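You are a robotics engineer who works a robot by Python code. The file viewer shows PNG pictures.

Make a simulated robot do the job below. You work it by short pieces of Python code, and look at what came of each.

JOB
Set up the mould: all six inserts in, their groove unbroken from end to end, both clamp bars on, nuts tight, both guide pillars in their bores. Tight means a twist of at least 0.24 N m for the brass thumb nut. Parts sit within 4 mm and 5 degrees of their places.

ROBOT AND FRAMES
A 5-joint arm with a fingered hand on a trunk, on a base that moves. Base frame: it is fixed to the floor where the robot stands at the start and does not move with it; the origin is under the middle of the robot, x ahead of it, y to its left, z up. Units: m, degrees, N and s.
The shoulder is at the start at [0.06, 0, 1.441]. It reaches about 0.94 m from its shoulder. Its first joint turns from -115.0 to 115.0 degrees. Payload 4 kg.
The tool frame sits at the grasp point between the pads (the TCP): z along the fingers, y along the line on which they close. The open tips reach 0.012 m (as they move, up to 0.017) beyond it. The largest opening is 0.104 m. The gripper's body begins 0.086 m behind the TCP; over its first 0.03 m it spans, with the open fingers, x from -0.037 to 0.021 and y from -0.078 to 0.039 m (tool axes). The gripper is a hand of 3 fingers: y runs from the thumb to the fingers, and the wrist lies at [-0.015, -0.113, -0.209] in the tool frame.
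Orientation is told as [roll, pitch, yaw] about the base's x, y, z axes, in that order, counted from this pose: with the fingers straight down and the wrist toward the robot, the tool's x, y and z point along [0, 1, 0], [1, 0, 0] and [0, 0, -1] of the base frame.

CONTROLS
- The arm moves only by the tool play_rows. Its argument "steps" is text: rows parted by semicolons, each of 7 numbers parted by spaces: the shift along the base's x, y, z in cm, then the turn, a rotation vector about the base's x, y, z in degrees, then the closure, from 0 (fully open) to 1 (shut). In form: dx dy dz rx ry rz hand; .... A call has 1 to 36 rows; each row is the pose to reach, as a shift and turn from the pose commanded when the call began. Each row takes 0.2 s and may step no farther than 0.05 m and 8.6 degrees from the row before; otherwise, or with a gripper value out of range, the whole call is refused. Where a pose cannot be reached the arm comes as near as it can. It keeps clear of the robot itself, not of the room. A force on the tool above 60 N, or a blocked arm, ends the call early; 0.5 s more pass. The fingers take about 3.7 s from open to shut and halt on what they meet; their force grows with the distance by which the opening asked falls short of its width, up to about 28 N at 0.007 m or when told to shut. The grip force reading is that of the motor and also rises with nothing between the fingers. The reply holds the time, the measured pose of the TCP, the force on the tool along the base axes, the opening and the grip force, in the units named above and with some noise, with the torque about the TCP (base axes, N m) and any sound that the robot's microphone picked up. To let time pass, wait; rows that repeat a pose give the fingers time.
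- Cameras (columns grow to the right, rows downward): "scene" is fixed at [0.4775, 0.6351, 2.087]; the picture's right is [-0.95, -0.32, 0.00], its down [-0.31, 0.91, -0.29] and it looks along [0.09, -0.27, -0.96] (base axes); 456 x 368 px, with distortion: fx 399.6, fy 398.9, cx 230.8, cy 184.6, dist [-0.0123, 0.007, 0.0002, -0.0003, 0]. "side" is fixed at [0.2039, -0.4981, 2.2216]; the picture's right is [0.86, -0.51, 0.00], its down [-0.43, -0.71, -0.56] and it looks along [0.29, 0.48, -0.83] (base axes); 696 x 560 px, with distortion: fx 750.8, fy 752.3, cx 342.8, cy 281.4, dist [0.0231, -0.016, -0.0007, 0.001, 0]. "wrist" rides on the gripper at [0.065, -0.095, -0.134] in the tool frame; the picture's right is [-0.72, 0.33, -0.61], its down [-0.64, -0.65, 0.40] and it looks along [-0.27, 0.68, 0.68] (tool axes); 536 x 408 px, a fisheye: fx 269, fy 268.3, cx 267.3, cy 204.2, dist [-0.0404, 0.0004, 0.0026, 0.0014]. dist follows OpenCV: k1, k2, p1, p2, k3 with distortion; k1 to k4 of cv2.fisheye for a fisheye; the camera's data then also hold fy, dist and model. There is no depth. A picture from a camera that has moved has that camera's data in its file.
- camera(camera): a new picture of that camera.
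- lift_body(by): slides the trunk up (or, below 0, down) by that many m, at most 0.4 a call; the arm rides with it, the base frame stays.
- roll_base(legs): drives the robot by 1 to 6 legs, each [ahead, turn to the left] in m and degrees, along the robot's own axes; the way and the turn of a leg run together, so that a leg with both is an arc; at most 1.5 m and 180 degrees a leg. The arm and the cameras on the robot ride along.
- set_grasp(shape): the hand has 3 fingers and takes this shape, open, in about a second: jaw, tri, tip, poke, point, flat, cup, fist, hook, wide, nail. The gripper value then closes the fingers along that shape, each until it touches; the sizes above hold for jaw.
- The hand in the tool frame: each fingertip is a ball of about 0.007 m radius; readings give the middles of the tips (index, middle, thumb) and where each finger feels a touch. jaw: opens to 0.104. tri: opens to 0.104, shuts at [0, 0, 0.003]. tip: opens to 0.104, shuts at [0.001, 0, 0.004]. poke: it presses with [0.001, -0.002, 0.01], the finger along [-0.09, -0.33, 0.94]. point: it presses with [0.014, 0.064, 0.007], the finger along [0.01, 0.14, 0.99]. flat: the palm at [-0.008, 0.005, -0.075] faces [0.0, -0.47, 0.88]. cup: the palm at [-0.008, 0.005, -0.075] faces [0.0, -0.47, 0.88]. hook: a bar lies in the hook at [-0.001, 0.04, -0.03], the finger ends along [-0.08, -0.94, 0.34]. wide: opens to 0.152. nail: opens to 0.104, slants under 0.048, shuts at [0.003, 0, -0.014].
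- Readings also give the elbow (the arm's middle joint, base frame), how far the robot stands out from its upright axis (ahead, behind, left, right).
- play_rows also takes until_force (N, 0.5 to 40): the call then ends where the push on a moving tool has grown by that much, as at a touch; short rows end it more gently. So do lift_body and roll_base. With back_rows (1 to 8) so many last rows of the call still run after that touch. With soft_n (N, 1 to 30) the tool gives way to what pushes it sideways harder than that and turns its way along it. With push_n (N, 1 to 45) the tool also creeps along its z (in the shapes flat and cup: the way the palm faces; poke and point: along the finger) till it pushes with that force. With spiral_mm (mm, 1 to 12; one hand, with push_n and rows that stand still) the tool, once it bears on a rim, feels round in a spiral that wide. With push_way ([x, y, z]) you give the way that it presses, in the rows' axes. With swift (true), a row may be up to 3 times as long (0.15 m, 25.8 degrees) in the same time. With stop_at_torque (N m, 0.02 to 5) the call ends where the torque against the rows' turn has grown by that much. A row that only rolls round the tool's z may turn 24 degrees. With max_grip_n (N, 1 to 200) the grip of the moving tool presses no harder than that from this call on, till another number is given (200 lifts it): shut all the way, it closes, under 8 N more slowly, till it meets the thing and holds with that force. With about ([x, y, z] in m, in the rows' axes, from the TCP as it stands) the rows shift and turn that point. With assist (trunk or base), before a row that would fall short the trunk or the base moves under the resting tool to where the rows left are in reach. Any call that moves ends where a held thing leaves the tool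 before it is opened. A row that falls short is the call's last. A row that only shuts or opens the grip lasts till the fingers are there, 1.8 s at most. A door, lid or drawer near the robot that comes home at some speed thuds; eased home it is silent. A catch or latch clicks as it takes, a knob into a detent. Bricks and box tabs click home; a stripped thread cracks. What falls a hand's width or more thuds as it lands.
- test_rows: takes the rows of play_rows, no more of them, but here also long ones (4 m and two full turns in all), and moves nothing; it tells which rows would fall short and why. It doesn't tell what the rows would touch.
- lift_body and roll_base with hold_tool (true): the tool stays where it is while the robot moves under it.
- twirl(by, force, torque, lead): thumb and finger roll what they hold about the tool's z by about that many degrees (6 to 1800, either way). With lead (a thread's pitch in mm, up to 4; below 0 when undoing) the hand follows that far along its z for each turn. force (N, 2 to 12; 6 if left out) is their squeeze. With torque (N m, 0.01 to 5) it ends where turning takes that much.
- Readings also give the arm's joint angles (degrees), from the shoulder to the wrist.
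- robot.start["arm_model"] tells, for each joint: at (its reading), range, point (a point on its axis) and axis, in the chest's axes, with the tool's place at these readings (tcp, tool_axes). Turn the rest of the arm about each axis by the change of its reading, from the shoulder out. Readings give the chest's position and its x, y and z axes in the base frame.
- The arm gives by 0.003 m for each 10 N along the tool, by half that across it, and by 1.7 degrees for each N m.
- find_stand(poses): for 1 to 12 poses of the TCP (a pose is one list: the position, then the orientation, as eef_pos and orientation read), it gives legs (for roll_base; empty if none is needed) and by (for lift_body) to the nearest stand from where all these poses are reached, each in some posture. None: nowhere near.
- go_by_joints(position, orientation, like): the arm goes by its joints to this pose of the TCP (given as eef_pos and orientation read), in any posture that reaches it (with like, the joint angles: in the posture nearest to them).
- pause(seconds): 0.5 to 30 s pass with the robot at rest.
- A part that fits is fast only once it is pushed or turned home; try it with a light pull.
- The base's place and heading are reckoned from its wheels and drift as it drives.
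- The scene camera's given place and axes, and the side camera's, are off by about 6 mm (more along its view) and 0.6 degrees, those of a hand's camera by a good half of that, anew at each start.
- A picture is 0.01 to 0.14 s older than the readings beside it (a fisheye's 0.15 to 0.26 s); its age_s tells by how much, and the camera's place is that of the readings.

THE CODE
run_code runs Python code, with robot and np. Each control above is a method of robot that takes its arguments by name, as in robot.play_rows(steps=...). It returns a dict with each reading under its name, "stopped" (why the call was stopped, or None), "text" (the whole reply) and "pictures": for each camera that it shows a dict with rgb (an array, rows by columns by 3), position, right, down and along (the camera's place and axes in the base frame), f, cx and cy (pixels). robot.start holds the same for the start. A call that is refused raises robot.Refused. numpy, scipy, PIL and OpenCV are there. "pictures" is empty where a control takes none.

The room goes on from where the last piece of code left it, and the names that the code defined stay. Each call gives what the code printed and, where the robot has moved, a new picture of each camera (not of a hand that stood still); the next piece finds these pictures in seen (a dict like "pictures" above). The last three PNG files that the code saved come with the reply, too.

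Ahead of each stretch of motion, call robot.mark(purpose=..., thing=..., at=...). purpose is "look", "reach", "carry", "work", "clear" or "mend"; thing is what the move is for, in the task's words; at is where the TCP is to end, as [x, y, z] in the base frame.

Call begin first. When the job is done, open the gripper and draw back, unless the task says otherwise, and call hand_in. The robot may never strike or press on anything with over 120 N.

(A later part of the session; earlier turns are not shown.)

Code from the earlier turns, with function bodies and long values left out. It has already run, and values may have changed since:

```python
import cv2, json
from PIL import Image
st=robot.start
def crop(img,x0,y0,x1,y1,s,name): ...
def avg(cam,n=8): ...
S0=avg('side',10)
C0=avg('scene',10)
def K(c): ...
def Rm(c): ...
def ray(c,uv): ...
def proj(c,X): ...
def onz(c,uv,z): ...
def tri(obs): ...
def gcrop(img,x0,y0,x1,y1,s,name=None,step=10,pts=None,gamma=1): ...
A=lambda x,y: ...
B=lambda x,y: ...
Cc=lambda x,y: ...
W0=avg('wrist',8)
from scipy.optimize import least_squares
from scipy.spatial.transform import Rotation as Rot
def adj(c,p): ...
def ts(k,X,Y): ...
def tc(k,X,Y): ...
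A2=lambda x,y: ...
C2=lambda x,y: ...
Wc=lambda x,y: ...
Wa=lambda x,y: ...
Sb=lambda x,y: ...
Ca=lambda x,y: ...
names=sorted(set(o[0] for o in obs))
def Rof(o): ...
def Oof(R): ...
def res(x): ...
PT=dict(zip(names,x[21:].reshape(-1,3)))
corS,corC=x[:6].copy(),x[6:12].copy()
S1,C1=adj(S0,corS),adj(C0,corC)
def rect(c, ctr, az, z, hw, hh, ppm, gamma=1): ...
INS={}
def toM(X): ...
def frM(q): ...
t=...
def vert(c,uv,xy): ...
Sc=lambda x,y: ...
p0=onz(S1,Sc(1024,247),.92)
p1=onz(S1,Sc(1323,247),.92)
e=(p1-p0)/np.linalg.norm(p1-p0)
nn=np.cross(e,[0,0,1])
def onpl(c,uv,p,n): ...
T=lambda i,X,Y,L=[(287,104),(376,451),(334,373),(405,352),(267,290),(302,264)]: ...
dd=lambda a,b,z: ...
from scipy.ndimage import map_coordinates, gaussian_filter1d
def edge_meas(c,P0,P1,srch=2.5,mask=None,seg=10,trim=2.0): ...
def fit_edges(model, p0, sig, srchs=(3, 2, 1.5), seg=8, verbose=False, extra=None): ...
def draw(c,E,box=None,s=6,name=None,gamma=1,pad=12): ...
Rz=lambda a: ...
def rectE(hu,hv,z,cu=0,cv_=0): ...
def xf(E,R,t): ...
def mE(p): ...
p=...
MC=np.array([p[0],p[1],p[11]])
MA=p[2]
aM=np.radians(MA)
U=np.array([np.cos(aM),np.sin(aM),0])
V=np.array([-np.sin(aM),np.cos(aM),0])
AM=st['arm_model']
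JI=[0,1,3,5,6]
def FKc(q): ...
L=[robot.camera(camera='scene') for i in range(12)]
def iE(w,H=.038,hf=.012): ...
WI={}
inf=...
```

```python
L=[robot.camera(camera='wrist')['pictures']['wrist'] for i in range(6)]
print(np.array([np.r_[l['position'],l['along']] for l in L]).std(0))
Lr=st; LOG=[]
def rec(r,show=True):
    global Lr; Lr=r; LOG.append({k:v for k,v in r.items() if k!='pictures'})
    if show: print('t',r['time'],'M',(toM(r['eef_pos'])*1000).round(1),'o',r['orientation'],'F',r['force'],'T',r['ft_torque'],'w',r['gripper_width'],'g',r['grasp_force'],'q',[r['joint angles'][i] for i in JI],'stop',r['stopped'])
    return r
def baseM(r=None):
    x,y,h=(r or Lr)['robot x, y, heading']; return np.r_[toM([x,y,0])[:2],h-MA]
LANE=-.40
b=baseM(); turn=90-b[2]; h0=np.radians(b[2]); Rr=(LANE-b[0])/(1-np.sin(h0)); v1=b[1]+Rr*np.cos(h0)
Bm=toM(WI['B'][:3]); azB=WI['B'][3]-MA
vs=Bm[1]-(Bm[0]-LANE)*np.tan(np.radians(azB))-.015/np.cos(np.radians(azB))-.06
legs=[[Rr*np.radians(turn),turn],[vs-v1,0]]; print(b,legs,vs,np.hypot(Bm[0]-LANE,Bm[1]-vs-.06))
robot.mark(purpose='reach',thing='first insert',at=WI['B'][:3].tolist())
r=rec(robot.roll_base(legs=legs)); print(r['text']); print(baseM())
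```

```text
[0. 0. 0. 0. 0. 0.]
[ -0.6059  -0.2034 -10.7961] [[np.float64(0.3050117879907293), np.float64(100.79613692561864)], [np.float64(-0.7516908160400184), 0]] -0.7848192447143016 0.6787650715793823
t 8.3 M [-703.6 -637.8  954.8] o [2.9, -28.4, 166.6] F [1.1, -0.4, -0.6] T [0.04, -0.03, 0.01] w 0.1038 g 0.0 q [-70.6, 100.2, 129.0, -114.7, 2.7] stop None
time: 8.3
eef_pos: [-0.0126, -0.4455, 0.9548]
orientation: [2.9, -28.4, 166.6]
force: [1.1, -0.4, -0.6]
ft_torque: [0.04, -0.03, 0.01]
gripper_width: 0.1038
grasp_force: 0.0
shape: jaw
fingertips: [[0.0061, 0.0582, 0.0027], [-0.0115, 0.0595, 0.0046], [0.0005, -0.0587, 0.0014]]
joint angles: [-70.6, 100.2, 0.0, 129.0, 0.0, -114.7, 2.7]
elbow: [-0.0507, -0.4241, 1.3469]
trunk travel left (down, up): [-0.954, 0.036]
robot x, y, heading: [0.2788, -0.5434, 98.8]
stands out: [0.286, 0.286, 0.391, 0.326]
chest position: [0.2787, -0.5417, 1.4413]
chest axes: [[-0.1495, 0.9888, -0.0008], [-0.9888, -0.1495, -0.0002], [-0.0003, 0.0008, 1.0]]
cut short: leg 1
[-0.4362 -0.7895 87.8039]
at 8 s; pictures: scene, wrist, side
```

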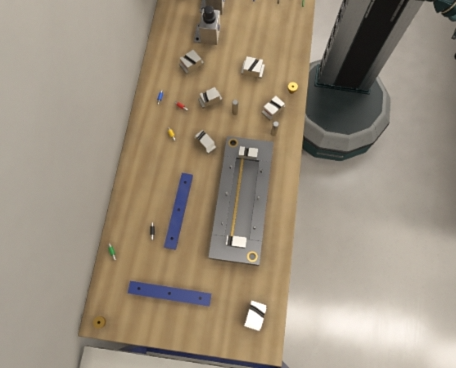

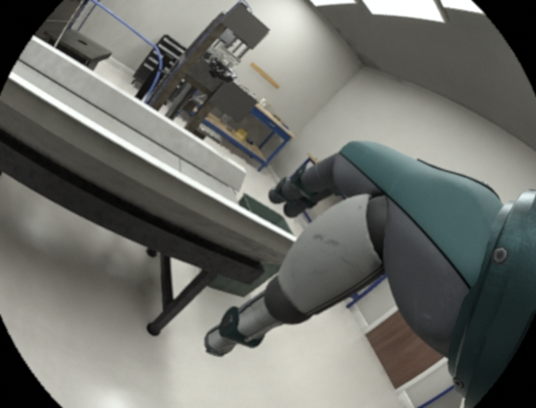

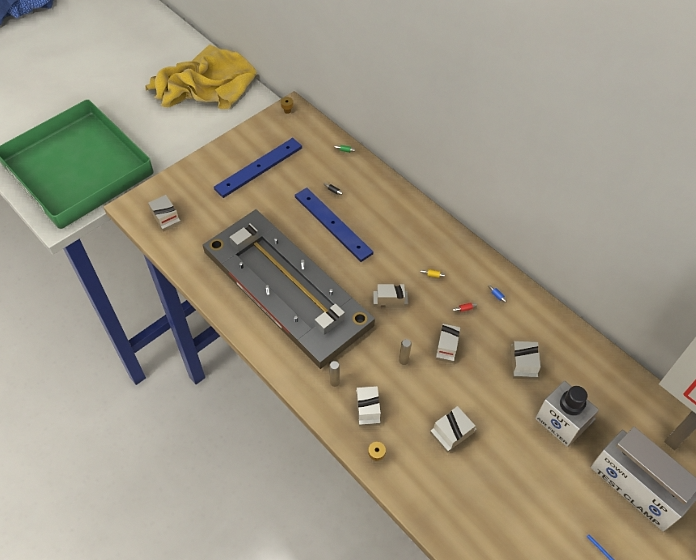

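```python
def fixS(c): d=adj(c,corS); d['_f']=d['rgb'].astype(np.float32); return d
def fixC(c): d=adj(c,corC); d['_f']=d['rgb'].astype(np.float32); return d
def baseE(p,rb=.2188,zb=.2558):
    q=np.array([[p[0]+rb*np.cos(t),p[1]+rb*np.sin(t),zb] for t in np.radians(np.arange(-105,106,30)+p[2])]); return [(q[i],q[i+1]) for i in range(len(q)-1)]
draw(fixC(seen['scene']),baseE(Lr['robot x, y, heading']),name='a.png',s=8,pad=25)
# arm state: TCP position, pitch of the roll axis (143 = fingers down, wrist toward robot), roll
def Rloc(pit,ph):
    P_,R_=FKc([0,70,50,pit-120,ph]); return R_,P_[1]
def shoulder(r=None):
    x,y,h=(r or Lr)['robot x, y, heading']; a=np.radians(h); return np.array([x+.06*np.cos(a),y+.06*np.sin(a)])
def Rarm(P,pit,ph,sh):
    R_,lat=Rloc(pit,ph); d=np.array(P[:2])-sh
    return Rz(np.degrees(np.arctan2(d[1],d[0])-np.arcsin(lat/np.linalg.norm(d))))@R_
def state(r=None):
    r=r or Lr; q=r['joint angles']; P=np.array(r['eef_pos']); R=Rof(r['orientation']); sh=shoulder(r)
    s=least_squares(lambda x:Rot.from_matrix(Rarm(P,x[0],x[1],sh)@R.T).as_rotvec(),[q[1]+q[3]+q[5],q[6]])
    return P,s.x[0],s.x[1]
def rows_from(poses,grips,P0,R0_):
    return ';'.join('%.3f %.3f %.3f %.3f %.3f %.3f %.3f'%(*((P-P0)*100),*Rot.from_matrix(R@R0_.T).as_rotvec(degrees=True),g) for (P,R),g in zip(poses,grips))
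from scipy.interpolate import PchipInterpolator
GR=0.
def plan(way,g1=None,cyl=True,dmax=.04,amax=7.5,nmin=2,start=None):
    # way: list of (P,pit,ph); smooth path through them
    sh=shoulder(); s0=start or state(); W=[s0]+list(way); h=np.radians(Lr['robot x, y, heading'][2])
    def enc(P,pit,ph):
        d=np.array(P[:2])-sh
        return [np.linalg.norm(d),(np.arctan2(d[1],d[0])-h+np.pi)%(2*np.pi)-np.pi,P[2],pit,ph] if cyl else [*P,pit,ph]
    def dec(x):
        P=np.r_[sh+x[0]*np.array([np.cos(x[1]+h),np.sin(x[1]+h)]),x[2]] if cyl else np.array(x[:3]); return P,Rarm(P,x[3],x[4],sh)
    Y=np.array([enc(*w) for w in W])
    cost=lambda a,b:max(np.linalg.norm(a[0]-b[0])/dmax,np.degrees(Rot.from_matrix(a[1]@b[1].T).magnitude())/amax)
    k=np.r_[0,np.cumsum([cost(dec(Y[i]),dec(Y[i+1]))+1e-3 for i in range(len(Y)-1)])]
    f=PchipInterpolator(k,Y); tt=np.linspace(0,k[-1],120); D=[dec(f(t)) for t in tt]
    c=np.r_[0,np.cumsum([cost(D[i],D[i+1])+1e-9 for i in range(119)])]
    n=min(36,max(nmin,int(np.ceil(c[-1]+1)))); w=np.ones(n); w[0]=w[-1]=.5
    ss=np.cumsum(w)/w.sum(); poses=[dec(f(np.interp(s*c[-1],c,tt))) for s in ss]
    g1=GR if g1 is None else g1
    return rows_from(poses,GR+(g1-GR)*np.minimum(1,ss*1.3),*D[0]),poses,g1
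def go(way,g1=None,show=True,pk={},**kw):
    global GR
    s,poses,g=plan(way,g1,**pk); r=robot.play_rows(steps=s,**kw); GR=g; return rec(r,show)
def azy(R): return np.degrees(np.arctan2(R[1,1],R[0,1]))
def level(P,az,back=False,sh=None):
    # pitch and roll that make the closing line level and along az (base frame)
    sh=shoulder() if sh is None else sh; y=np.array([np.cos(np.radians(az)),np.sin(np.radians(az)),0])
    d=np.array(P[:2])-sh; off=(az-np.degrees(np.arctan2(d[1],d[0]))+180)%360-180
    s=least_squares(lambda x:Rarm(P,x[0],x[1],sh)[:,1]-y,[217 if abs(off)>90 else 143,-off]); return s.x[0],(s.x[1]+180)%360-180
print(state())
Pg=np.r_[WI['B'][:2],1.08]; pit,ph=level(Pg,WI['B'][3]); print(pit,ph,Oof(Rarm(Pg,pit,ph,shoulder())))
sh=shoulder(); via=np.r_[sh+.47*V[:2],1.06]
wayB=[(via,130,0),(Pg,pit,ph)]
s,poses,g=plan(wayB,.2); print(np.array([toM(P) for P,R in poses])); print(robot.test_rows(steps=s)['text'])
```

```text
(array([-0.0126, -0.4455,  0.9548]), np.float64(114.5460995888733), np.float64(2.659312083043429))
142.99375804294542 -1.4493370865187956 [-0.8581 -0.     45.4382]
[[-0.7046 -0.6188  0.9609]
 [-0.7029 -0.5807  0.9727]
 [-0.6965 -0.5429  0.984 ]
 [-0.6856 -0.506   0.9948]
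 [-0.6707 -0.4704  1.0051]
 [-0.6519 -0.4365  1.0147]
 [-0.6297 -0.4046  1.0237]
 [-0.6043 -0.3748  1.0319]
 [-0.5762 -0.3474  1.0394]
 [-0.5457 -0.3225  1.0459]
 [-0.5131 -0.3001  1.0515]
 [-0.4786 -0.2804  1.0561]
 [-0.4427 -0.2632  1.0594]
 [-0.4056 -0.2488  1.0617]
 [-0.3673 -0.2373  1.0639]
 [-0.3283 -0.2288  1.0659]
 [-0.2888 -0.2233  1.0679]
 [-0.249  -0.2206  1.0697]
 [-0.2091 -0.2205  1.0713]
 [-0.1692 -0.2231  1.0729]
 [-0.1296 -0.2282  1.0743]
 [-0.0904 -0.2355  1.0756]
 [-0.0516 -0.2451  1.0767]
 [-0.0134 -0.2567  1.0777]
 [ 0.0243 -0.2701  1.0786]
 [ 0.0612 -0.2852  1.0792]
 [ 0.0976 -0.3017  1.0797]
 [ 0.1334 -0.3194  1.08  ]
 [ 0.1512 -0.3287  1.08  ]]
would fall short: row 1, 2, 3, 4, 5, 6, 7, 8, 9, 10, 11, 12, 13, 14, 15, 16, 17, 18, 19, 20, 21, 22, 23, 24, 25, 26, 27, 28, 29 (row 1: the arm would meet the robot's body; short by 0.016 m and 3.0 degrees; another posture of the arm reaches the last pose; with assist the robot looks for a place from which the rows are in reach)
fingertips at the last pose, as now bent (base frame): [[0.805, 0.065, 1.078], [0.818, 0.054, 1.077], [0.728, -0.022, 1.079]]
at 8 s; pictures: scene, wrist, side, a.png
```

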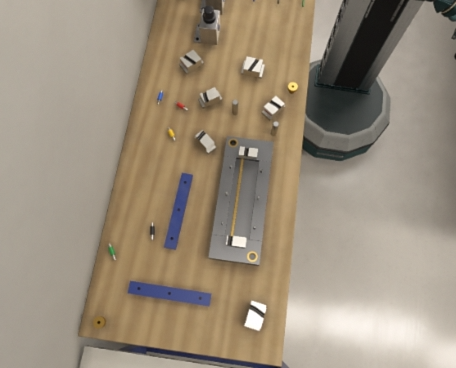

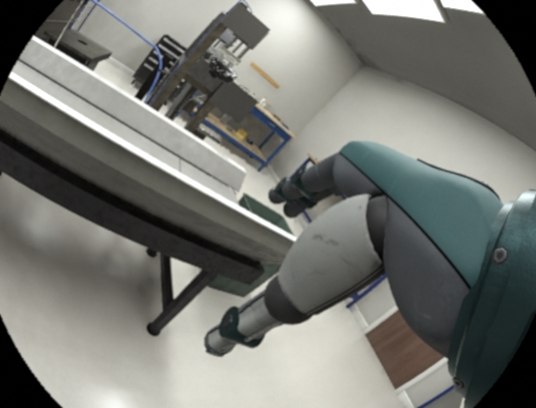

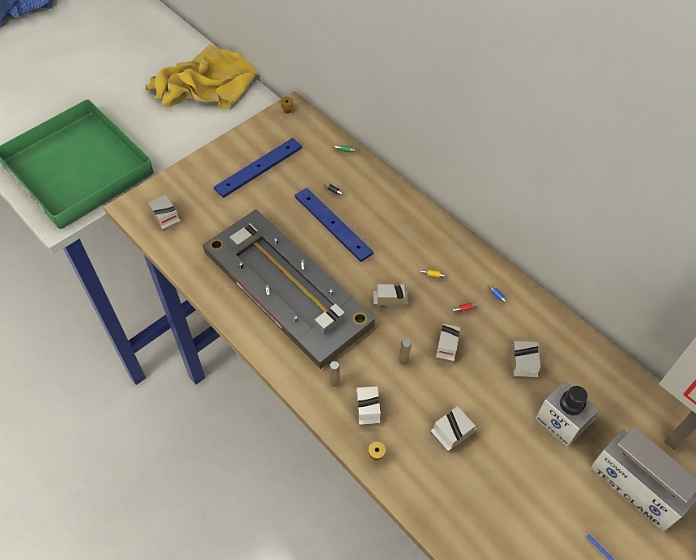

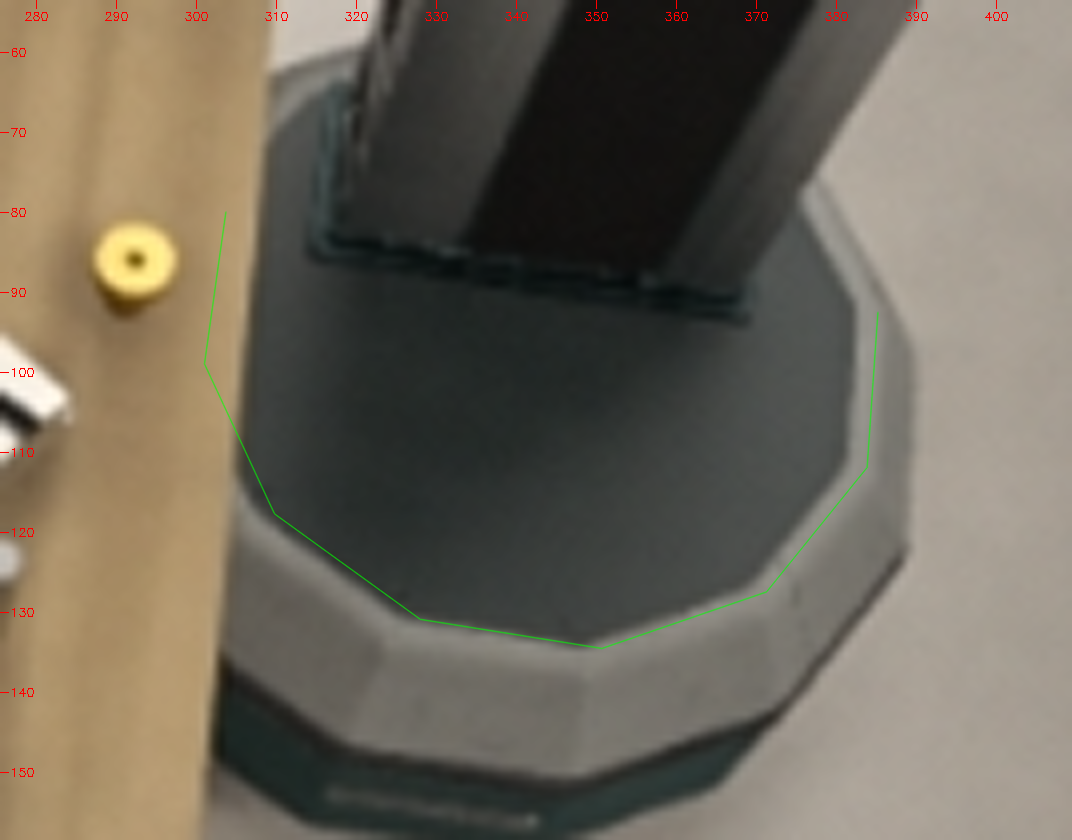

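```python
def IKq(P,pit,ph,dz=0,base=None):
    x,y,h=base if base is not None else Lr['robot x, y, heading']; Pc=Rz(-h)@(np.array(P)-[x,y,Lr['chest position'][2]+dz])
    q1=-np.degrees(np.arctan2(Pc[1],Pc[0]-.06))
    s=least_squares(lambda q:FKc([q[0],q[1],q[2],pit-q[1]-q[2],ph])[0]-Pc,[q1,70,90],bounds=([-180,-60,12],[180,170,170]))
    q=s.x; return np.array([q[0],q[1],q[2],pit-q[1]-q[2],ph]),np.linalg.norm(s.fun)
def FKw(q):
    x,y,h=Lr['robot x, y, heading']; return Rz(h)@FKc(q)[0]+[x,y,Lr['chest position'][2]],q[1]+q[2]+q[3],q[4]
q0=np.array([Lr['joint angles'][i] for i in JI]); q1,e=IKq(Pg,pit,ph); print(q1,e)
wayB=[]
for t in(.25,.5,.75):
    q=q0+(q1-q0)*t; q[0]=q0[0]+(q1[0]-q0[0])*t**1.3; wayB.append(FKw(q))
wayB.append((Pg,pit,ph))
s,poses,g=plan(wayB,.2); print(np.array([toM(P) for P,R in poses])[::2]); print(robot.test_rows(steps=s)['text'])
```

```text
[54.5301 69.0574 68.8883  5.0481 -1.4493] 3.3422477849750422e-12
[[-0.7122 -0.6217  0.9466]
 [-0.735  -0.5516  0.9165]
 [-0.7372 -0.4737  0.9025]
 [-0.7179 -0.3964  0.9027]
 [-0.6812 -0.3256  0.9034]
 [-0.6307 -0.2639  0.9045]
 [-0.5696 -0.2127  0.9071]
 [-0.5012 -0.1726  0.9162]
 [-0.4279 -0.1443  0.9302]
 [-0.3515 -0.1281  0.9464]
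 [-0.2735 -0.1242  0.9628]
 [-0.1957 -0.1323  0.9784]
 [-0.1198 -0.1505  0.9951]
 [-0.0471 -0.1784  1.013 ]
 [ 0.0209 -0.2155  1.0321]
 [ 0.0832 -0.261   1.0525]
 [ 0.1386 -0.3142  1.0743]]
every row is in reach
fingertips at the last pose, as now bent (base frame): [[0.805, 0.065, 1.078], [0.818, 0.054, 1.077], [0.728, -0.022, 1.079]]
at 8 s; pictures: scene, wrist, side
```

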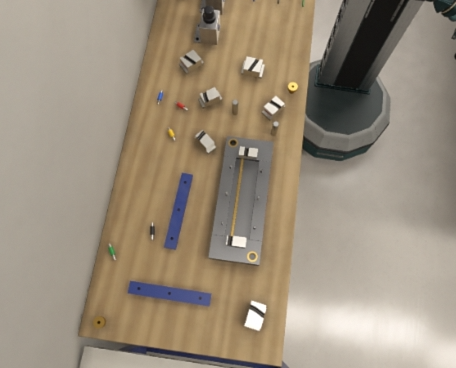

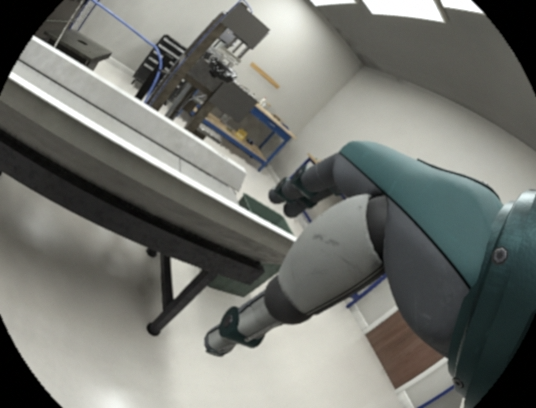

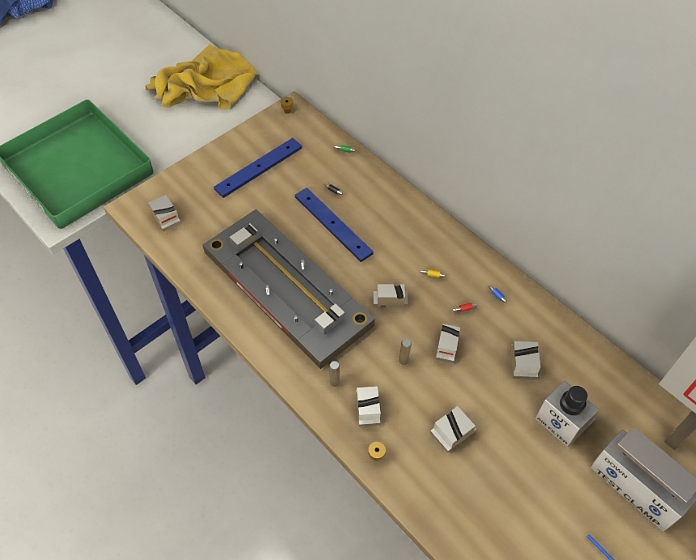

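```python
w=seen['wrist']; print('other table',toM(onz(w,(153,333),0)),toM(onz(w,[(290,240),(20,85),(150,160)],.85)))
def pol(az,r,z): a=np.radians(az+MA); return np.r_[shoulder()+r*np.array([np.cos(a),np.sin(a)]),z]
wayB=[(pol(148,.39,.96),122,2),(pol(85,.56,1.045),137,0),(Pg,pit,ph)]
s,poses,g=plan(wayB,.2); tr=robot.test_rows(steps=s)['text']; print(tr,len(poses))
WP=[]
def wpic(n=4,tag=''):
    c=avg('wrist',n); c['_f']=c['rgb'].astype(np.float32); c['tag']=tag; c['r']=LOG[-1]; WP.append(c); return c
if tr.startswith('every'):
    go(wayB,.2); w1=wpic(tag='B high'); Sx=fixS(avg('side',3)); Cx=fixC(avg('scene',3))
    rec(robot.lift_body(by=-.11)); w2=wpic(tag='B pre'); print(Lr['text'])
    gcrop(w1['rgb'],0,0,536,408,2.5,'a.png',step=20); gcrop(w2['rgb'],0,0,536,408,2.5,'b.png',step=20)
```

```text
other table [-1.1647 -0.2573  0.    ] [[-0.9563 -0.3487  0.85  ]
 [-0.9666 -0.9383  0.85  ]
 [-0.9717 -0.6772  0.85  ]]
would fall short: row 1, 2, 3, 4, 5, 6, 7, 8, 9, 10, 11, 12, 13, 14, 15, 16, 17, 18, 19, 20, 21, 22, 23, 24, 25, 26, 27, 28, 29, 30, 31, 32, 33, 34 (row 1: the arm would meet the robot's body; short by 0.012 m and 1.0 degrees; another posture of the arm reaches the last pose; with assist the robot looks for a place from which the rows are in reach)
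fingertips at the last pose, as now bent (base frame): [[0.805, 0.065, 1.078], [0.818, 0.054, 1.077], [0.728, -0.022, 1.079]] 34
at 8 s; pictures: scene, wrist, side
```

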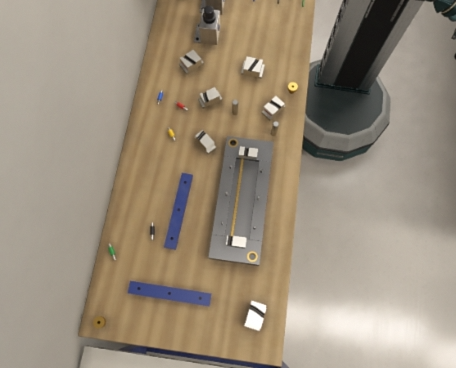

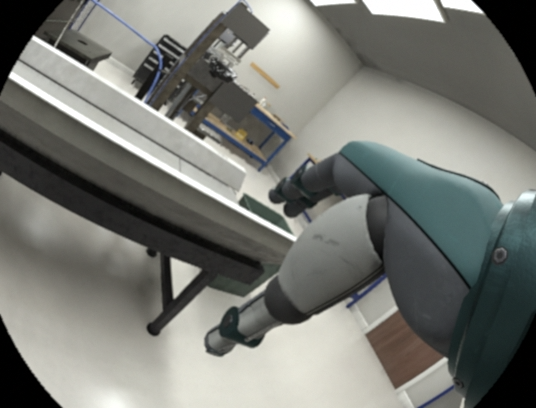

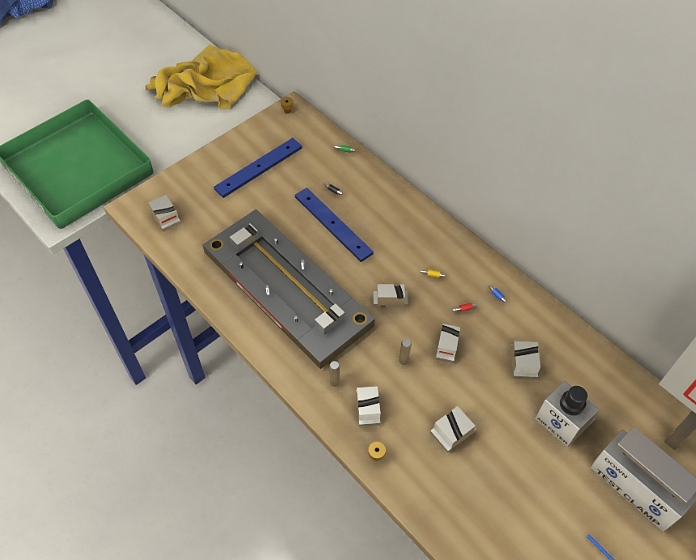

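```python
for z1,p1 in((.94,120),(.93,120),(.92,118)):
    wayB=[(pol(145,.39,z1),p1,2),(pol(85,.56,1.03),137,0),(Pg,pit,ph)]
    s,poses,g=plan(wayB,.2); tr=robot.test_rows(steps=s)['text']; print(z1,tr[:300],len(poses))
    if tr.startswith('every'): break
if tr.startswith('every'):
    go(wayB,.2); w1=wpic(tag='B high'); Sx=fixS(avg('side',3)); Cx=fixC(avg('scene',3))
    if Lr['stopped'] is None and np.linalg.norm(np.array(Lr['eef_pos'])-Pg)<.01:
        rec(robot.lift_body(by=-.11)); w2=wpic(tag='B pre'); print(Lr['text'])
        gcrop(w1['rgb'],0,0,536,408,2.5,'a.png',step=20); gcrop(w2['rgb'],0,0,536,408,2.5,'b.png',step=20)
```

```text
0.94 would fall short: row 2, 3, 4, 5, 6, 7, 8, 9, 10, 11, 12, 13, 14, 15, 16, 17, 18, 19, 20, 21, 22, 23, 24, 25, 26, 27, 28, 29, 30, 31, 32, 33 (row 2: the arm would meet the robot's body; short by 0.037 m and 4.0 degrees; another posture of the arm reaches the last pose; with assist the robot looks fo 33
0.93 every row is in reach
fingertips at the last pose, as now bent (base frame): [[0.805, 0.065, 1.078], [0.818, 0.054, 1.077], [0.728, -0.022, 1.079]] 33
t 15.4 M [ 152.1 -328.8 1079.2] o [-0.9, -0.2, 45.3] F [0.7, -0.6, 0.4] T [0.0, -0.02, -0.01] w 0.0827 g 0.0 q [54.5, 69.2, 68.8, 4.7, -1.4] stop None
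t 17.2 M [ 152.  -328.9  970.5] o [-0.9, -0.4, 45.3] F [-0.3, -0.7, -0.1] T [-0.01, 0.0, -0.01] w 0.0827 g 0.0 q [54.5, 69.1, 68.9, 4.7, -1.5] stop None
time: 17.2
eef_pos: [0.7684, 0.0209, 0.9705]
orientation: [-0.9, -0.4, 45.3]
force: [-0.3, -0.7, -0.1]
ft_torque: [-0.01, 0.0, -0.01]
gripper_width: 0.0827
grasp_force: 0.0
shape: jaw
fingertips: [[0.0058, 0.0481, 0.0047], [-0.0112, 0.0492, 0.0048], [-0.0009, -0.0494, 0.0029]]
joint angles: [54.5, 69.1, 0.0, 68.9, 0.0, 4.7, -1.5]
elbow: [0.5059, -0.2536, 1.4181]
trunk travel left (down, up): [-0.844, 0.146]
robot x, y, heading: [0.2787, -0.5433, 98.9]
stands out: [0.532, 0.286, 0.326, 0.64]
chest position: [0.2792, -0.5425, 1.3319]
chest axes: [[-0.1506, 0.9886, 0.0], [-0.9886, -0.1506, 0.0001], [0.0001, 0.0, 1.0]]
at 18 s; pictures: scene, wrist, side, a.png, b.png
```

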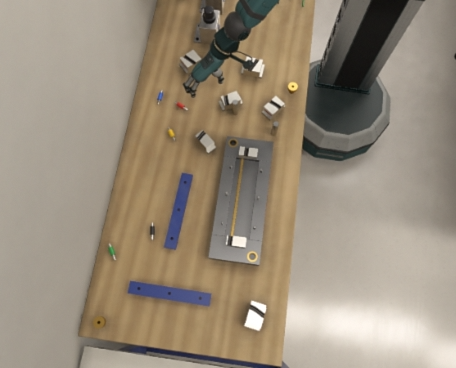

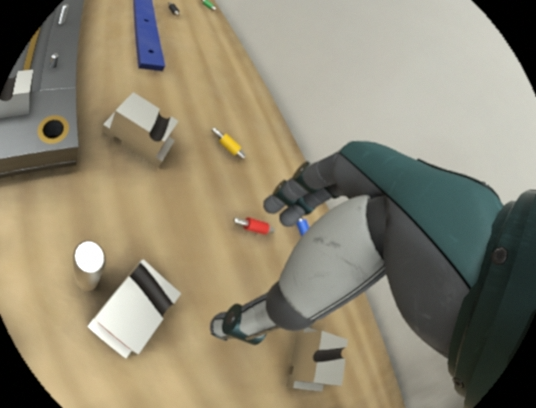

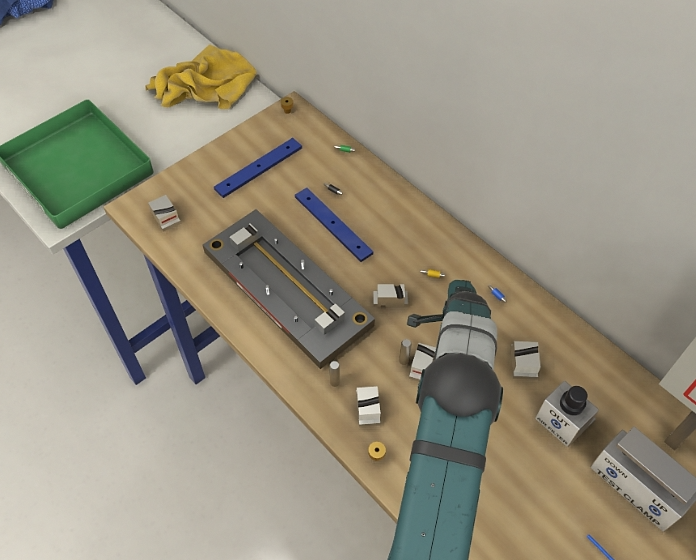

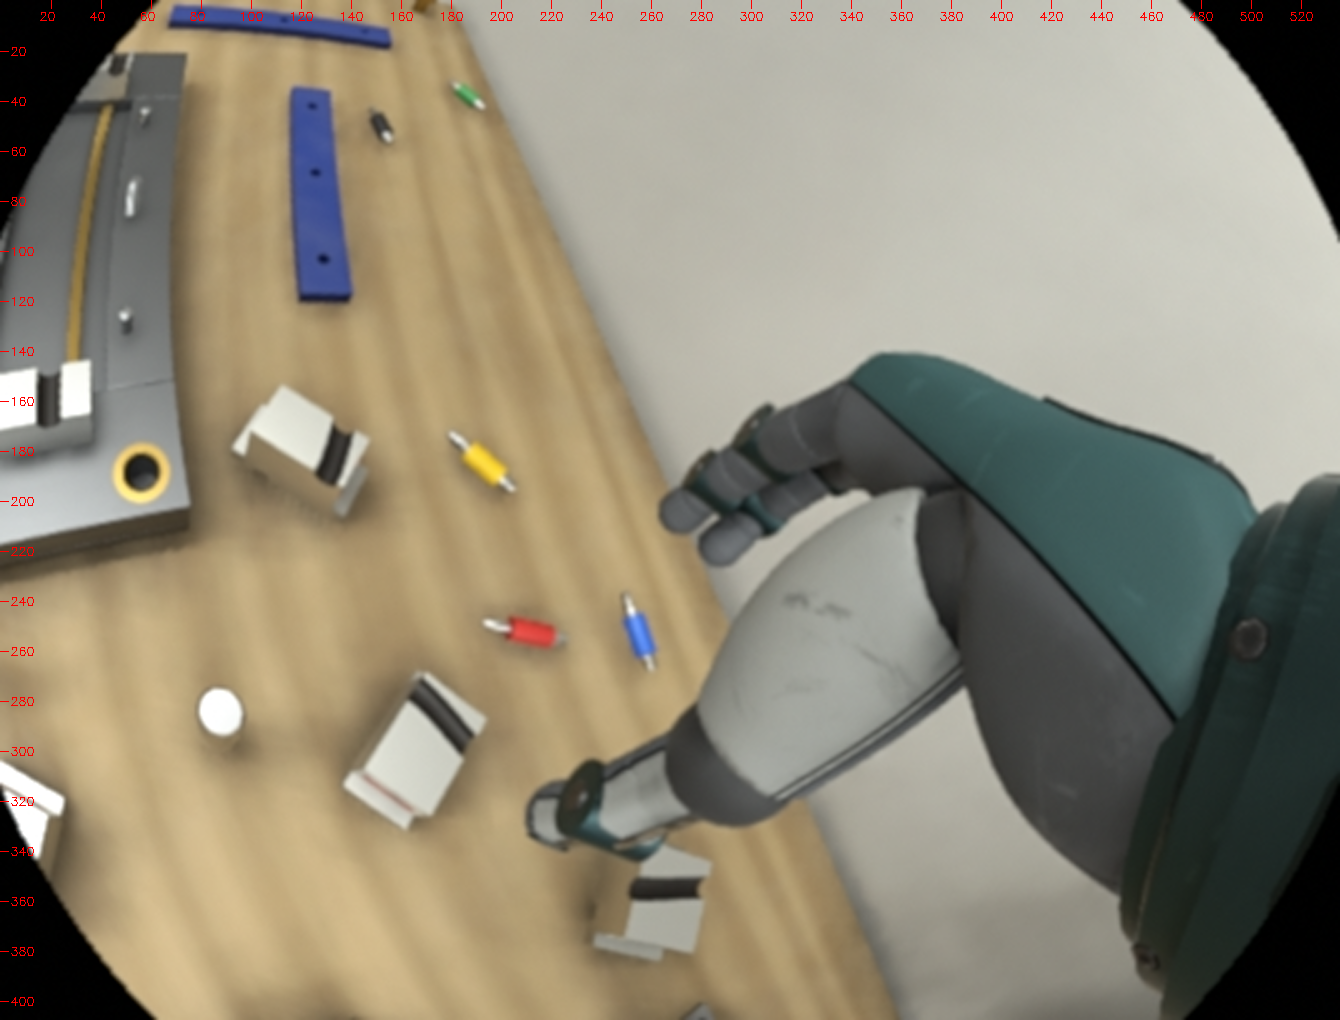

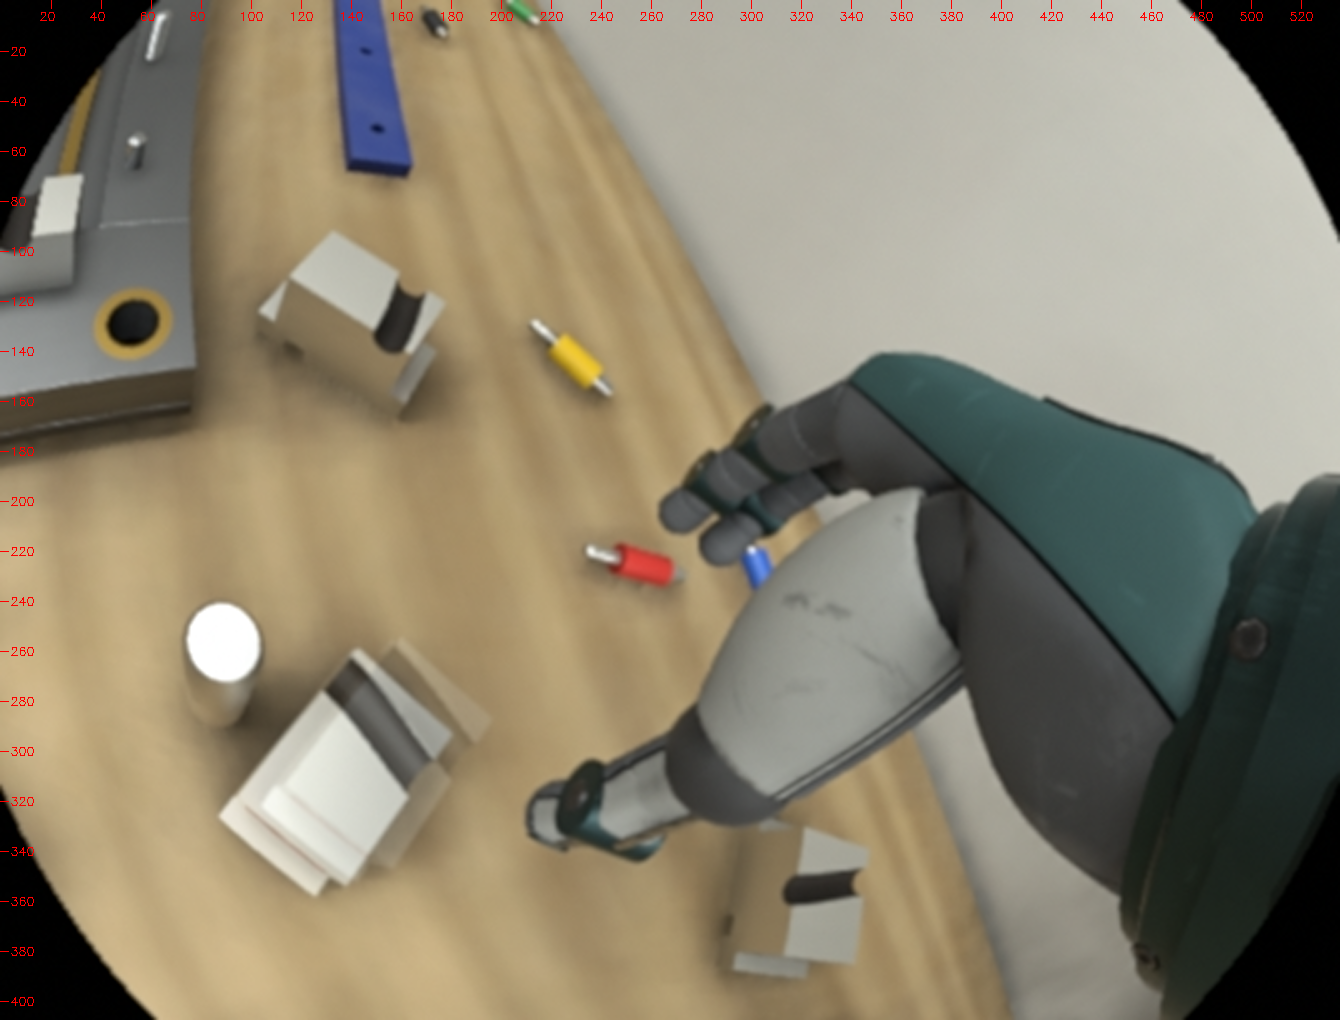

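```python
WP.pop()
w2=wpic(tag='B pre'); S2=fixS(avg('side',5)); C2_=fixC(avg('scene',5))
print(np.abs(w2['rgb'].astype(float)-seen['wrist']['rgb'])[250:360,80:190].mean())
gcrop(w2['rgb'],50,220,290,380,5,'a.png')
Image.fromarray(np.hstack([gcrop(S2['rgb'],385,320,455,400,9),gcrop(C2_['rgb'],170,50,270,130,9)])).save('b.png')
Image.fromarray(np.vstack([np.hstack([gcrop(c['rgb'],150,20,310,170,4) for c in (C1,Cx)])])).save('c.png')
```

```text
3.6858953168044075
at 18 s; pictures: a.png, b.png, c.png
```

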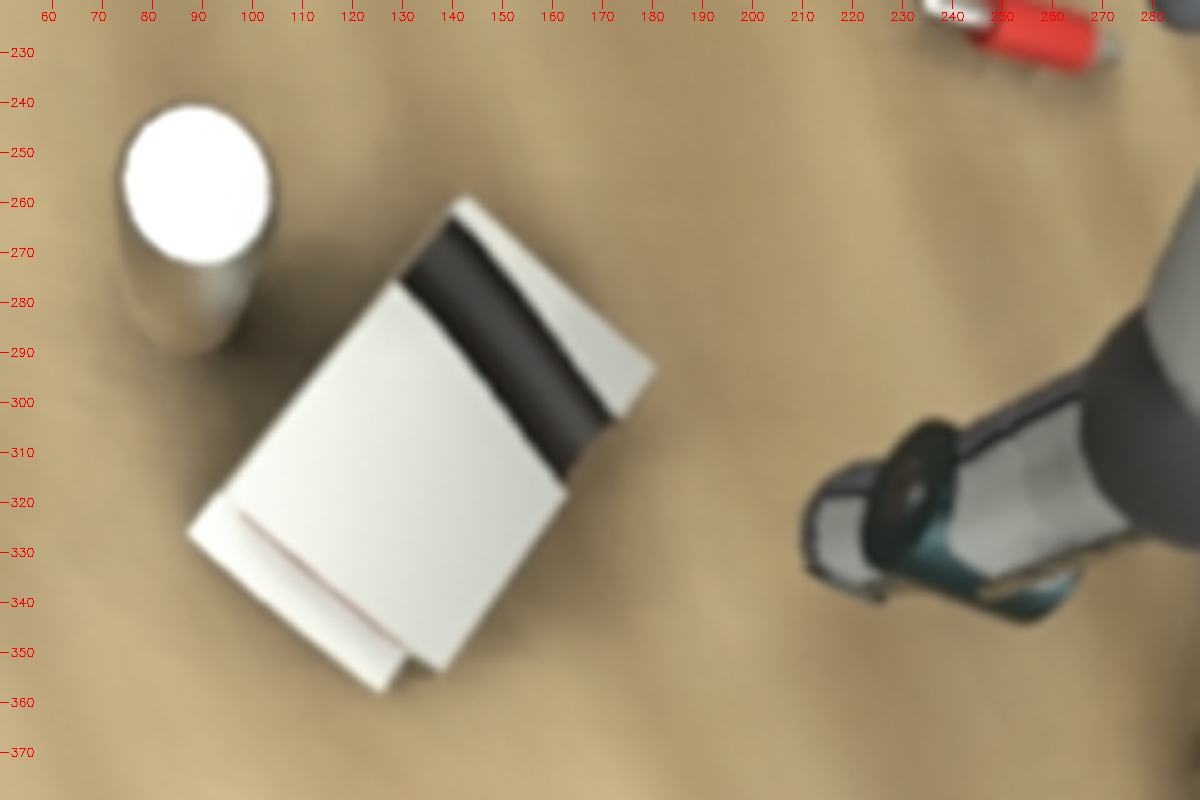

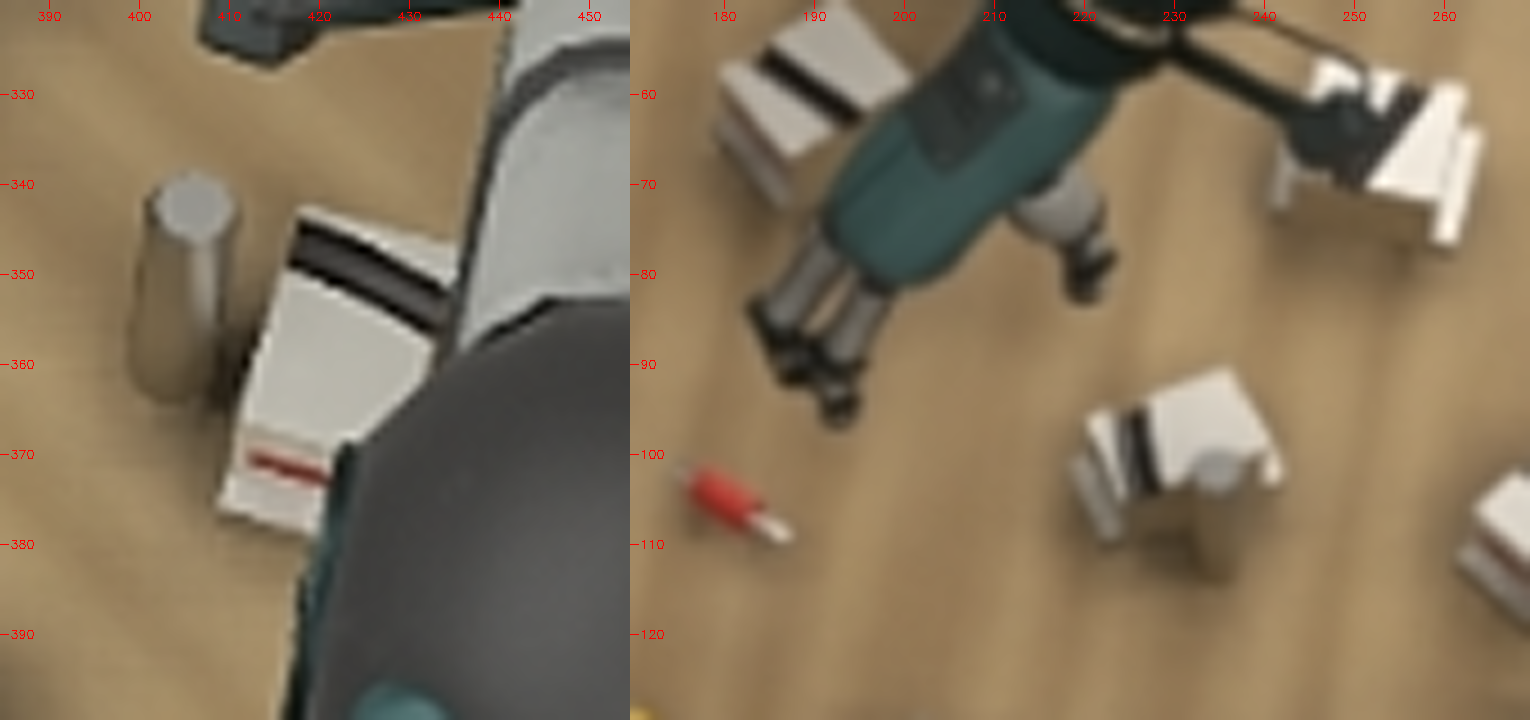

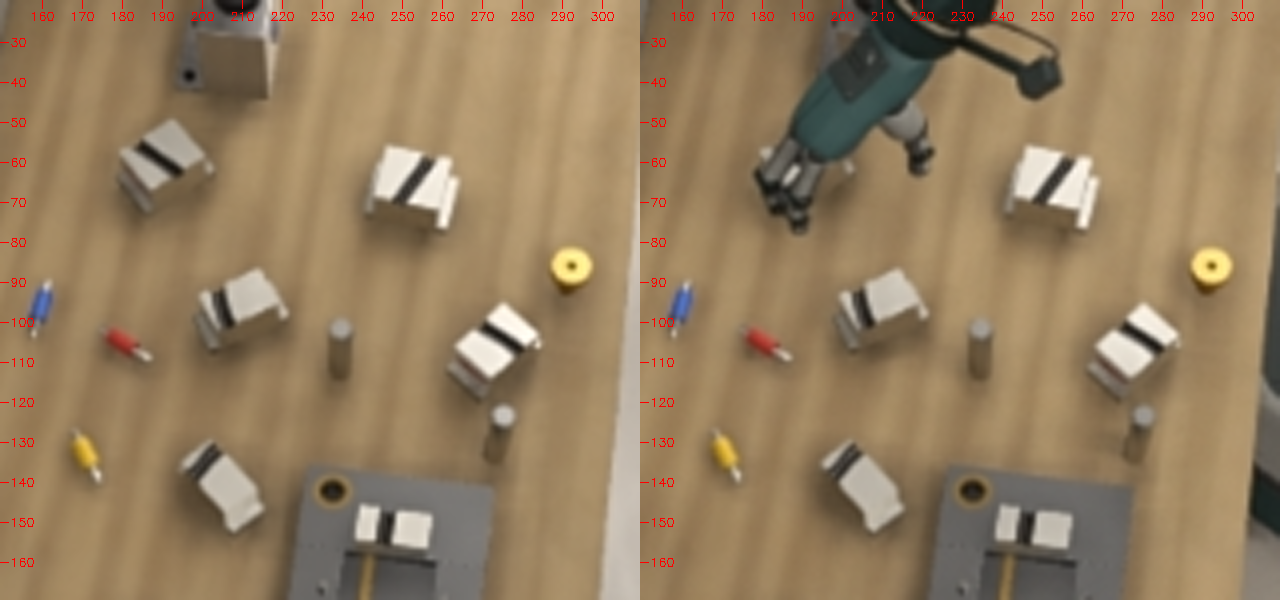

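```python
ZT=.882; ZP=.912; HI=.038; HF=.012
WD={'A':.0322,'B':.0358,'C':.0464,'D':.0398,'E':.050,'F':.0428}
RM=Rz(MA); TM=np.r_[MC[:2],0]
def camM(c):
    d=dict(c); d['position']=toM(c['position'])
    for k in('right','down','along'): d[k]=RM.T@np.array(c[k])
    return d
def boxE(b):
    R,t,h=b; E=[]
    for ax in range(3):
        o=[i for i in range(3) if i!=ax]
        for s1 in(-1,1):
            for s2 in(-1,1):
                a=np.zeros(3);a[o[0]]=s1*h[o[0]];a[o[1]]=s2*h[o[1]];bb=a.copy();a[ax]=-h[ax];bb[ax]=h[ax];E.append((R@a+t,R@bb+t))
    return E
I3=np.eye(3); v3=lambda *a:np.array(a,float)
FL=.036
def insL(w,full=True):   # local frame: origin top middle, x to the far side
    E=rectE(.028,w/2,0); zf=-(HI-HF)
    if full:
        for s in(-1,1):
            E.append((v3(s*FL,-w/2,zf),v3(s*FL,w/2,zf)))
            for t in(-1,1): E+=[(v3(s*.028,t*w/2,0),v3(s*.028,t*w/2,zf)),(v3(s*.028,t*w/2,zf),v3(s*FL,t*w/2,zf))]
    return E
GRV={'B':(18,12),'E':(12,-6),'F':(-6,-18),'A':(-18,-12),'C':(-12,0),'D':(0,6)}
def topE(w,gl,gr,z=0,cv_=0):
    E=[(v3(s*.028,cv_-w/2,z),v3(s*.028,cv_+w/2,z)) for s in(-1,1)]
    for t,g in((1,gl/1000),(-1,gr/1000)): E+=[(v3(-.028,cv_+t*w/2,z),v3(g-.007,cv_+t*w/2,z)),(v3(g+.007,cv_+t*w/2,z),v3(.028,cv_+t*w/2,z))]
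    return E
def insE(k,w=None): w=w or WD[k]; return topE(w,*GRV[k])+insL(w)[4:]
def insB(k): w=WD[k]; return [(I3,v3(0,0,-HI/2),v3(.028,w/2,HI/2)),(I3,v3(0,0,-HI+HF/2),v3(FL,w/2,HF/2))]
def circE(c,r,n=12): t=np.linspace(0,2*np.pi,n+1); r=r/np.cos(np.pi/n)**.67; q=np.c_[r*np.cos(t),r*np.sin(t),0*t]+c; return [(q[i],q[i+1]) for i in range(n)]
PL=dict(hu=.0743,hv=.1942,pu=.0368,pv=.1255,bl=.028,H=.026)
def plateE(PL=PL):
    c=PL['pv']+PL['bl']/2
    return rectE(PL['hu'],PL['hv'],ZP)+rectE(PL['pu'],PL['pv'],ZP)+topE(PL['bl'],18,18,ZP+PL['H'],c)+topE(PL['bl'],6,6,ZP+PL['H'],-c)
plateB=[(I3,v3(0,s*.1395,ZP+.013),v3(.028,.014,.013)) for s in(-1,1)]+[(I3,v3(s*.048,t,ZP+h/2),v3(.004,.004,h/2)) for s in(-1,1) for t,h in((0,.028),(.09,.017),(-.09,.017))]
def xb(Bx,R,t): return [(R@r,R@c+t,h) for r,c,h in Bx]
def hidden(c,X,Bx,eps=.0003):
    hid=np.zeros(len(X),bool); p=np.array(c['position'])
    for R,t,h in Bx:
        o=(X-t)@R; d=(p-X)@R; d[abs(d)<1e-12]=1e-12; hh=h-eps
        t1=(-hh-o)/d;t2=(hh-o)/d; tn=np.minimum(t1,t2).max(1);tf=np.maximum(t1,t2).min(1); hid|=(tn<tf)&(tf>0)&(tn<1)
    return hid
def visible(c,E,Bx,mask=None):
    out=[];H,W=c['rgb'].shape[:2]
    for i,(a,b) in enumerate(E):
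        tt=np.linspace(0,1,41);X=a+tt[:,None]*(b-a);uv=proj(c,X)
        ok=(uv[:,0]>4)&(uv[:,1]>4)&(uv[:,0]<W-5)&(uv[:,1]<H-5)&~hidden(c,X,Bx)&((X-c['position'])@c['along']>0)
        if c['model']=='fisheye': ok&=np.hypot(uv[:,0]-c['cx'],uv[:,1]-c['cy'])<278
        if mask is not None: ok&=~mask[np.clip(uv[:,1],0,H-1).astype(int),np.clip(uv[:,0],0,W-1).astype(int)]
        d=np.diff(np.r_[0,ok.astype(int),0])
        for s,e in zip(np.where(d==1)[0],np.where(d==-1)[0]-1):
            if e>s: out.append((i,tt[s],tt[e]))
    return out
def sub(E,vis): return [(E[i][0]+s*(E[i][1]-E[i][0]),E[i][0]+e*(E[i][1]-E[i][0])) for i,s,e in vis]
# nominal camera in the tool frame
def camtool(c):
    R=Rof(c['r']['orientation']); return R.T@(np.array(c['position'])-c['r']['eef_pos']),R.T@Rm(c).T
W0['r']=st
for c in(W0,w1,w2): print(camtool(c))
CT=np.mean([camtool(c)[0] for c in(W0,w1,w2)],0); CR=Rot.from_matrix(np.array([camtool(c)[1] for c in(W0,w1,w2)])).mean().as_matrix()
def mkcam(c,P,R): d=dict(c); d['position']=np.array(P); d['right'],d['down'],d['along']=R.T; return d
def handmask(c):
    m=np.zeros((408,536),np.uint8)
    cv2.fillPoly(m,[np.array([(335,150),(350,137),(375,137),(490,178),(536,180),(536,408),(445,408),(442,360),(410,345),(388,315),(380,285),(312,326),(292,335),(272,328),(262,298),(275,275),(292,238),(320,210),(325,190)])],1)
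    ct=mkcam(c,CT,CR); ft=np.array(c['r']['fingertips']); uv=proj(ct,ft).round().astype(int)
    for p,kn,base in((uv[0],(17,-14),(338,168)),(uv[1],(17,-12),(338,185))):
        cv2.line(m,tuple(p),tuple(p+kn),1,23); cv2.line(m,tuple(p+kn),base,1,34)
    p=uv[2]; cv2.line(m,tuple(p),tuple(p+(12,0)),1,36); cv2.line(m,tuple(p+(20,0)),(285,310),1,50)
    return m.astype(bool)
OBJ={k:np.r_[toM(q[:3])[:2],ZT+HI,q[3]-MA] for k,q in WI.items()}
BAR={'h':np.r_[toM(PT['h2'])[:2],ZT+.010,-3.1],'g':np.r_[toM(PT['g2'])[:2],ZT+.010,89.3]}
PIL={'1':np.r_[toM(PT['pil1'])[:2],ZT+.075],'2':np.r_[toM(PT['pil2'])[:2],ZT+.075]}
BW,BL=.018,.120
def world(skip=()):
    E=plateE();Bx=list(plateB)
    for k,o in OBJ.items():
        Bx+=xb(insB(k),Rz(o[3]),o[:3])
        if k not in skip: E+=xf(insE(k),Rz(o[3]),o[:3])
    for k,o in BAR.items():
        Bx.append((Rz(o[3]),o[:3]-[0,0,.005],v3(BW,BL,.005)))
        if k not in skip: E+=xf(rectE(BW,BL,0),Rz(o[3]),o[:3])
    for k,o in PIL.items(): Bx.append((I3,o-[0,0,.0375],v3(.011,.011,.0385)))
    return E,Bx
def pert(c,p,piv):
    R=Rot.from_rotvec(p[3:6],degrees=True).as_matrix(); return mkcam(c,R@(c['position']-piv)+piv+p[:3],R@Rm(c).T)
def fitcam(c0,E,Bx,piv,mask=None,sig=(.01,.01,.004,.4,.4,1.5),srchs=(8,5,3,1.5)):
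    c=c0
    for ss in(srchs[:-1],srchs[-2:]):
        Ev=sub(E,visible(c,E,Bx,mask)); cb=c
        p,inf=fit_edges(lambda p:(lambda cc:[(cc,a,b,None) for a,b in Ev])(pert(cb,p,piv)),np.zeros(6),sig,srchs=ss,seg=12); c=pert(cb,p,piv)
    return c,Ev,inf
def diff(c,c0,piv):
    R=Rm(c).T@Rm(c0); return np.r_[(R@(piv-c0['position'])+c['position']-piv)*1000,Rot.from_matrix(R).as_rotvec(degrees=True)].round(2)
E,Bx=world(); c0=camM(w1); piv=toM(w1['r']['eef_pos'])
c1f,Ev,inf=fitcam(c0,E,Bx,piv,handmask(w1)); print(diff(c1f,c0,piv),inf['med'],inf['n'],inf['sd']); draw(c1f,Ev,box=(0,0,320,408),s=3,name='a.png')
E,Bx=world('B'); c0=camM(w2); piv2=toM(w2['r']['eef_pos']); dd_=diff(c1f,camM(w1),piv); c00=pert(c0,np.r_[dd_[:3]/1000,dd_[3:]],piv2)
c2f,Ev,inf=fitcam(c00,E,Bx,piv2,handmask(w2),srchs=(4,3,1.5)); print(diff(c2f,c0,piv2),inf['med'],inf['n'],inf['sd']); draw(c2f,Ev,box=(0,0,380,408),s=3,name='b.png');
```

```text
(array([ 0.0639, -0.0947, -0.1326]), array([[-0.7181, -0.6413, -0.2702],
       [ 0.3247, -0.6523,  0.6849],
       [-0.6156,  0.4041,  0.6766]]))
(array([ 0.0648, -0.0932, -0.133 ]), array([[-0.7196, -0.6408, -0.2676],
       [ 0.3255, -0.6517,  0.6851],
       [-0.6133,  0.4058,  0.6776]]))
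(array([ 0.0632, -0.0928, -0.1336]), array([[-0.7189, -0.6411, -0.2687],
       [ 0.3278, -0.6536,  0.6821],
       [-0.613 ,  0.4022,  0.68  ]]))
[ 7.43  5.07 -0.71 -0.01  0.    0.82] 0.20795989066820306 104 [0.0004 0.0002 0.0003 0.034  0.1167 0.0281]
[ 9.24  4.93 -1.3   0.17  0.21  0.71] 0.19349759653406504 75 [0.0002 0.0002 0.0002 0.0653 0.1058 0.0431]
at 18 s; pictures: a.png, b.png
```

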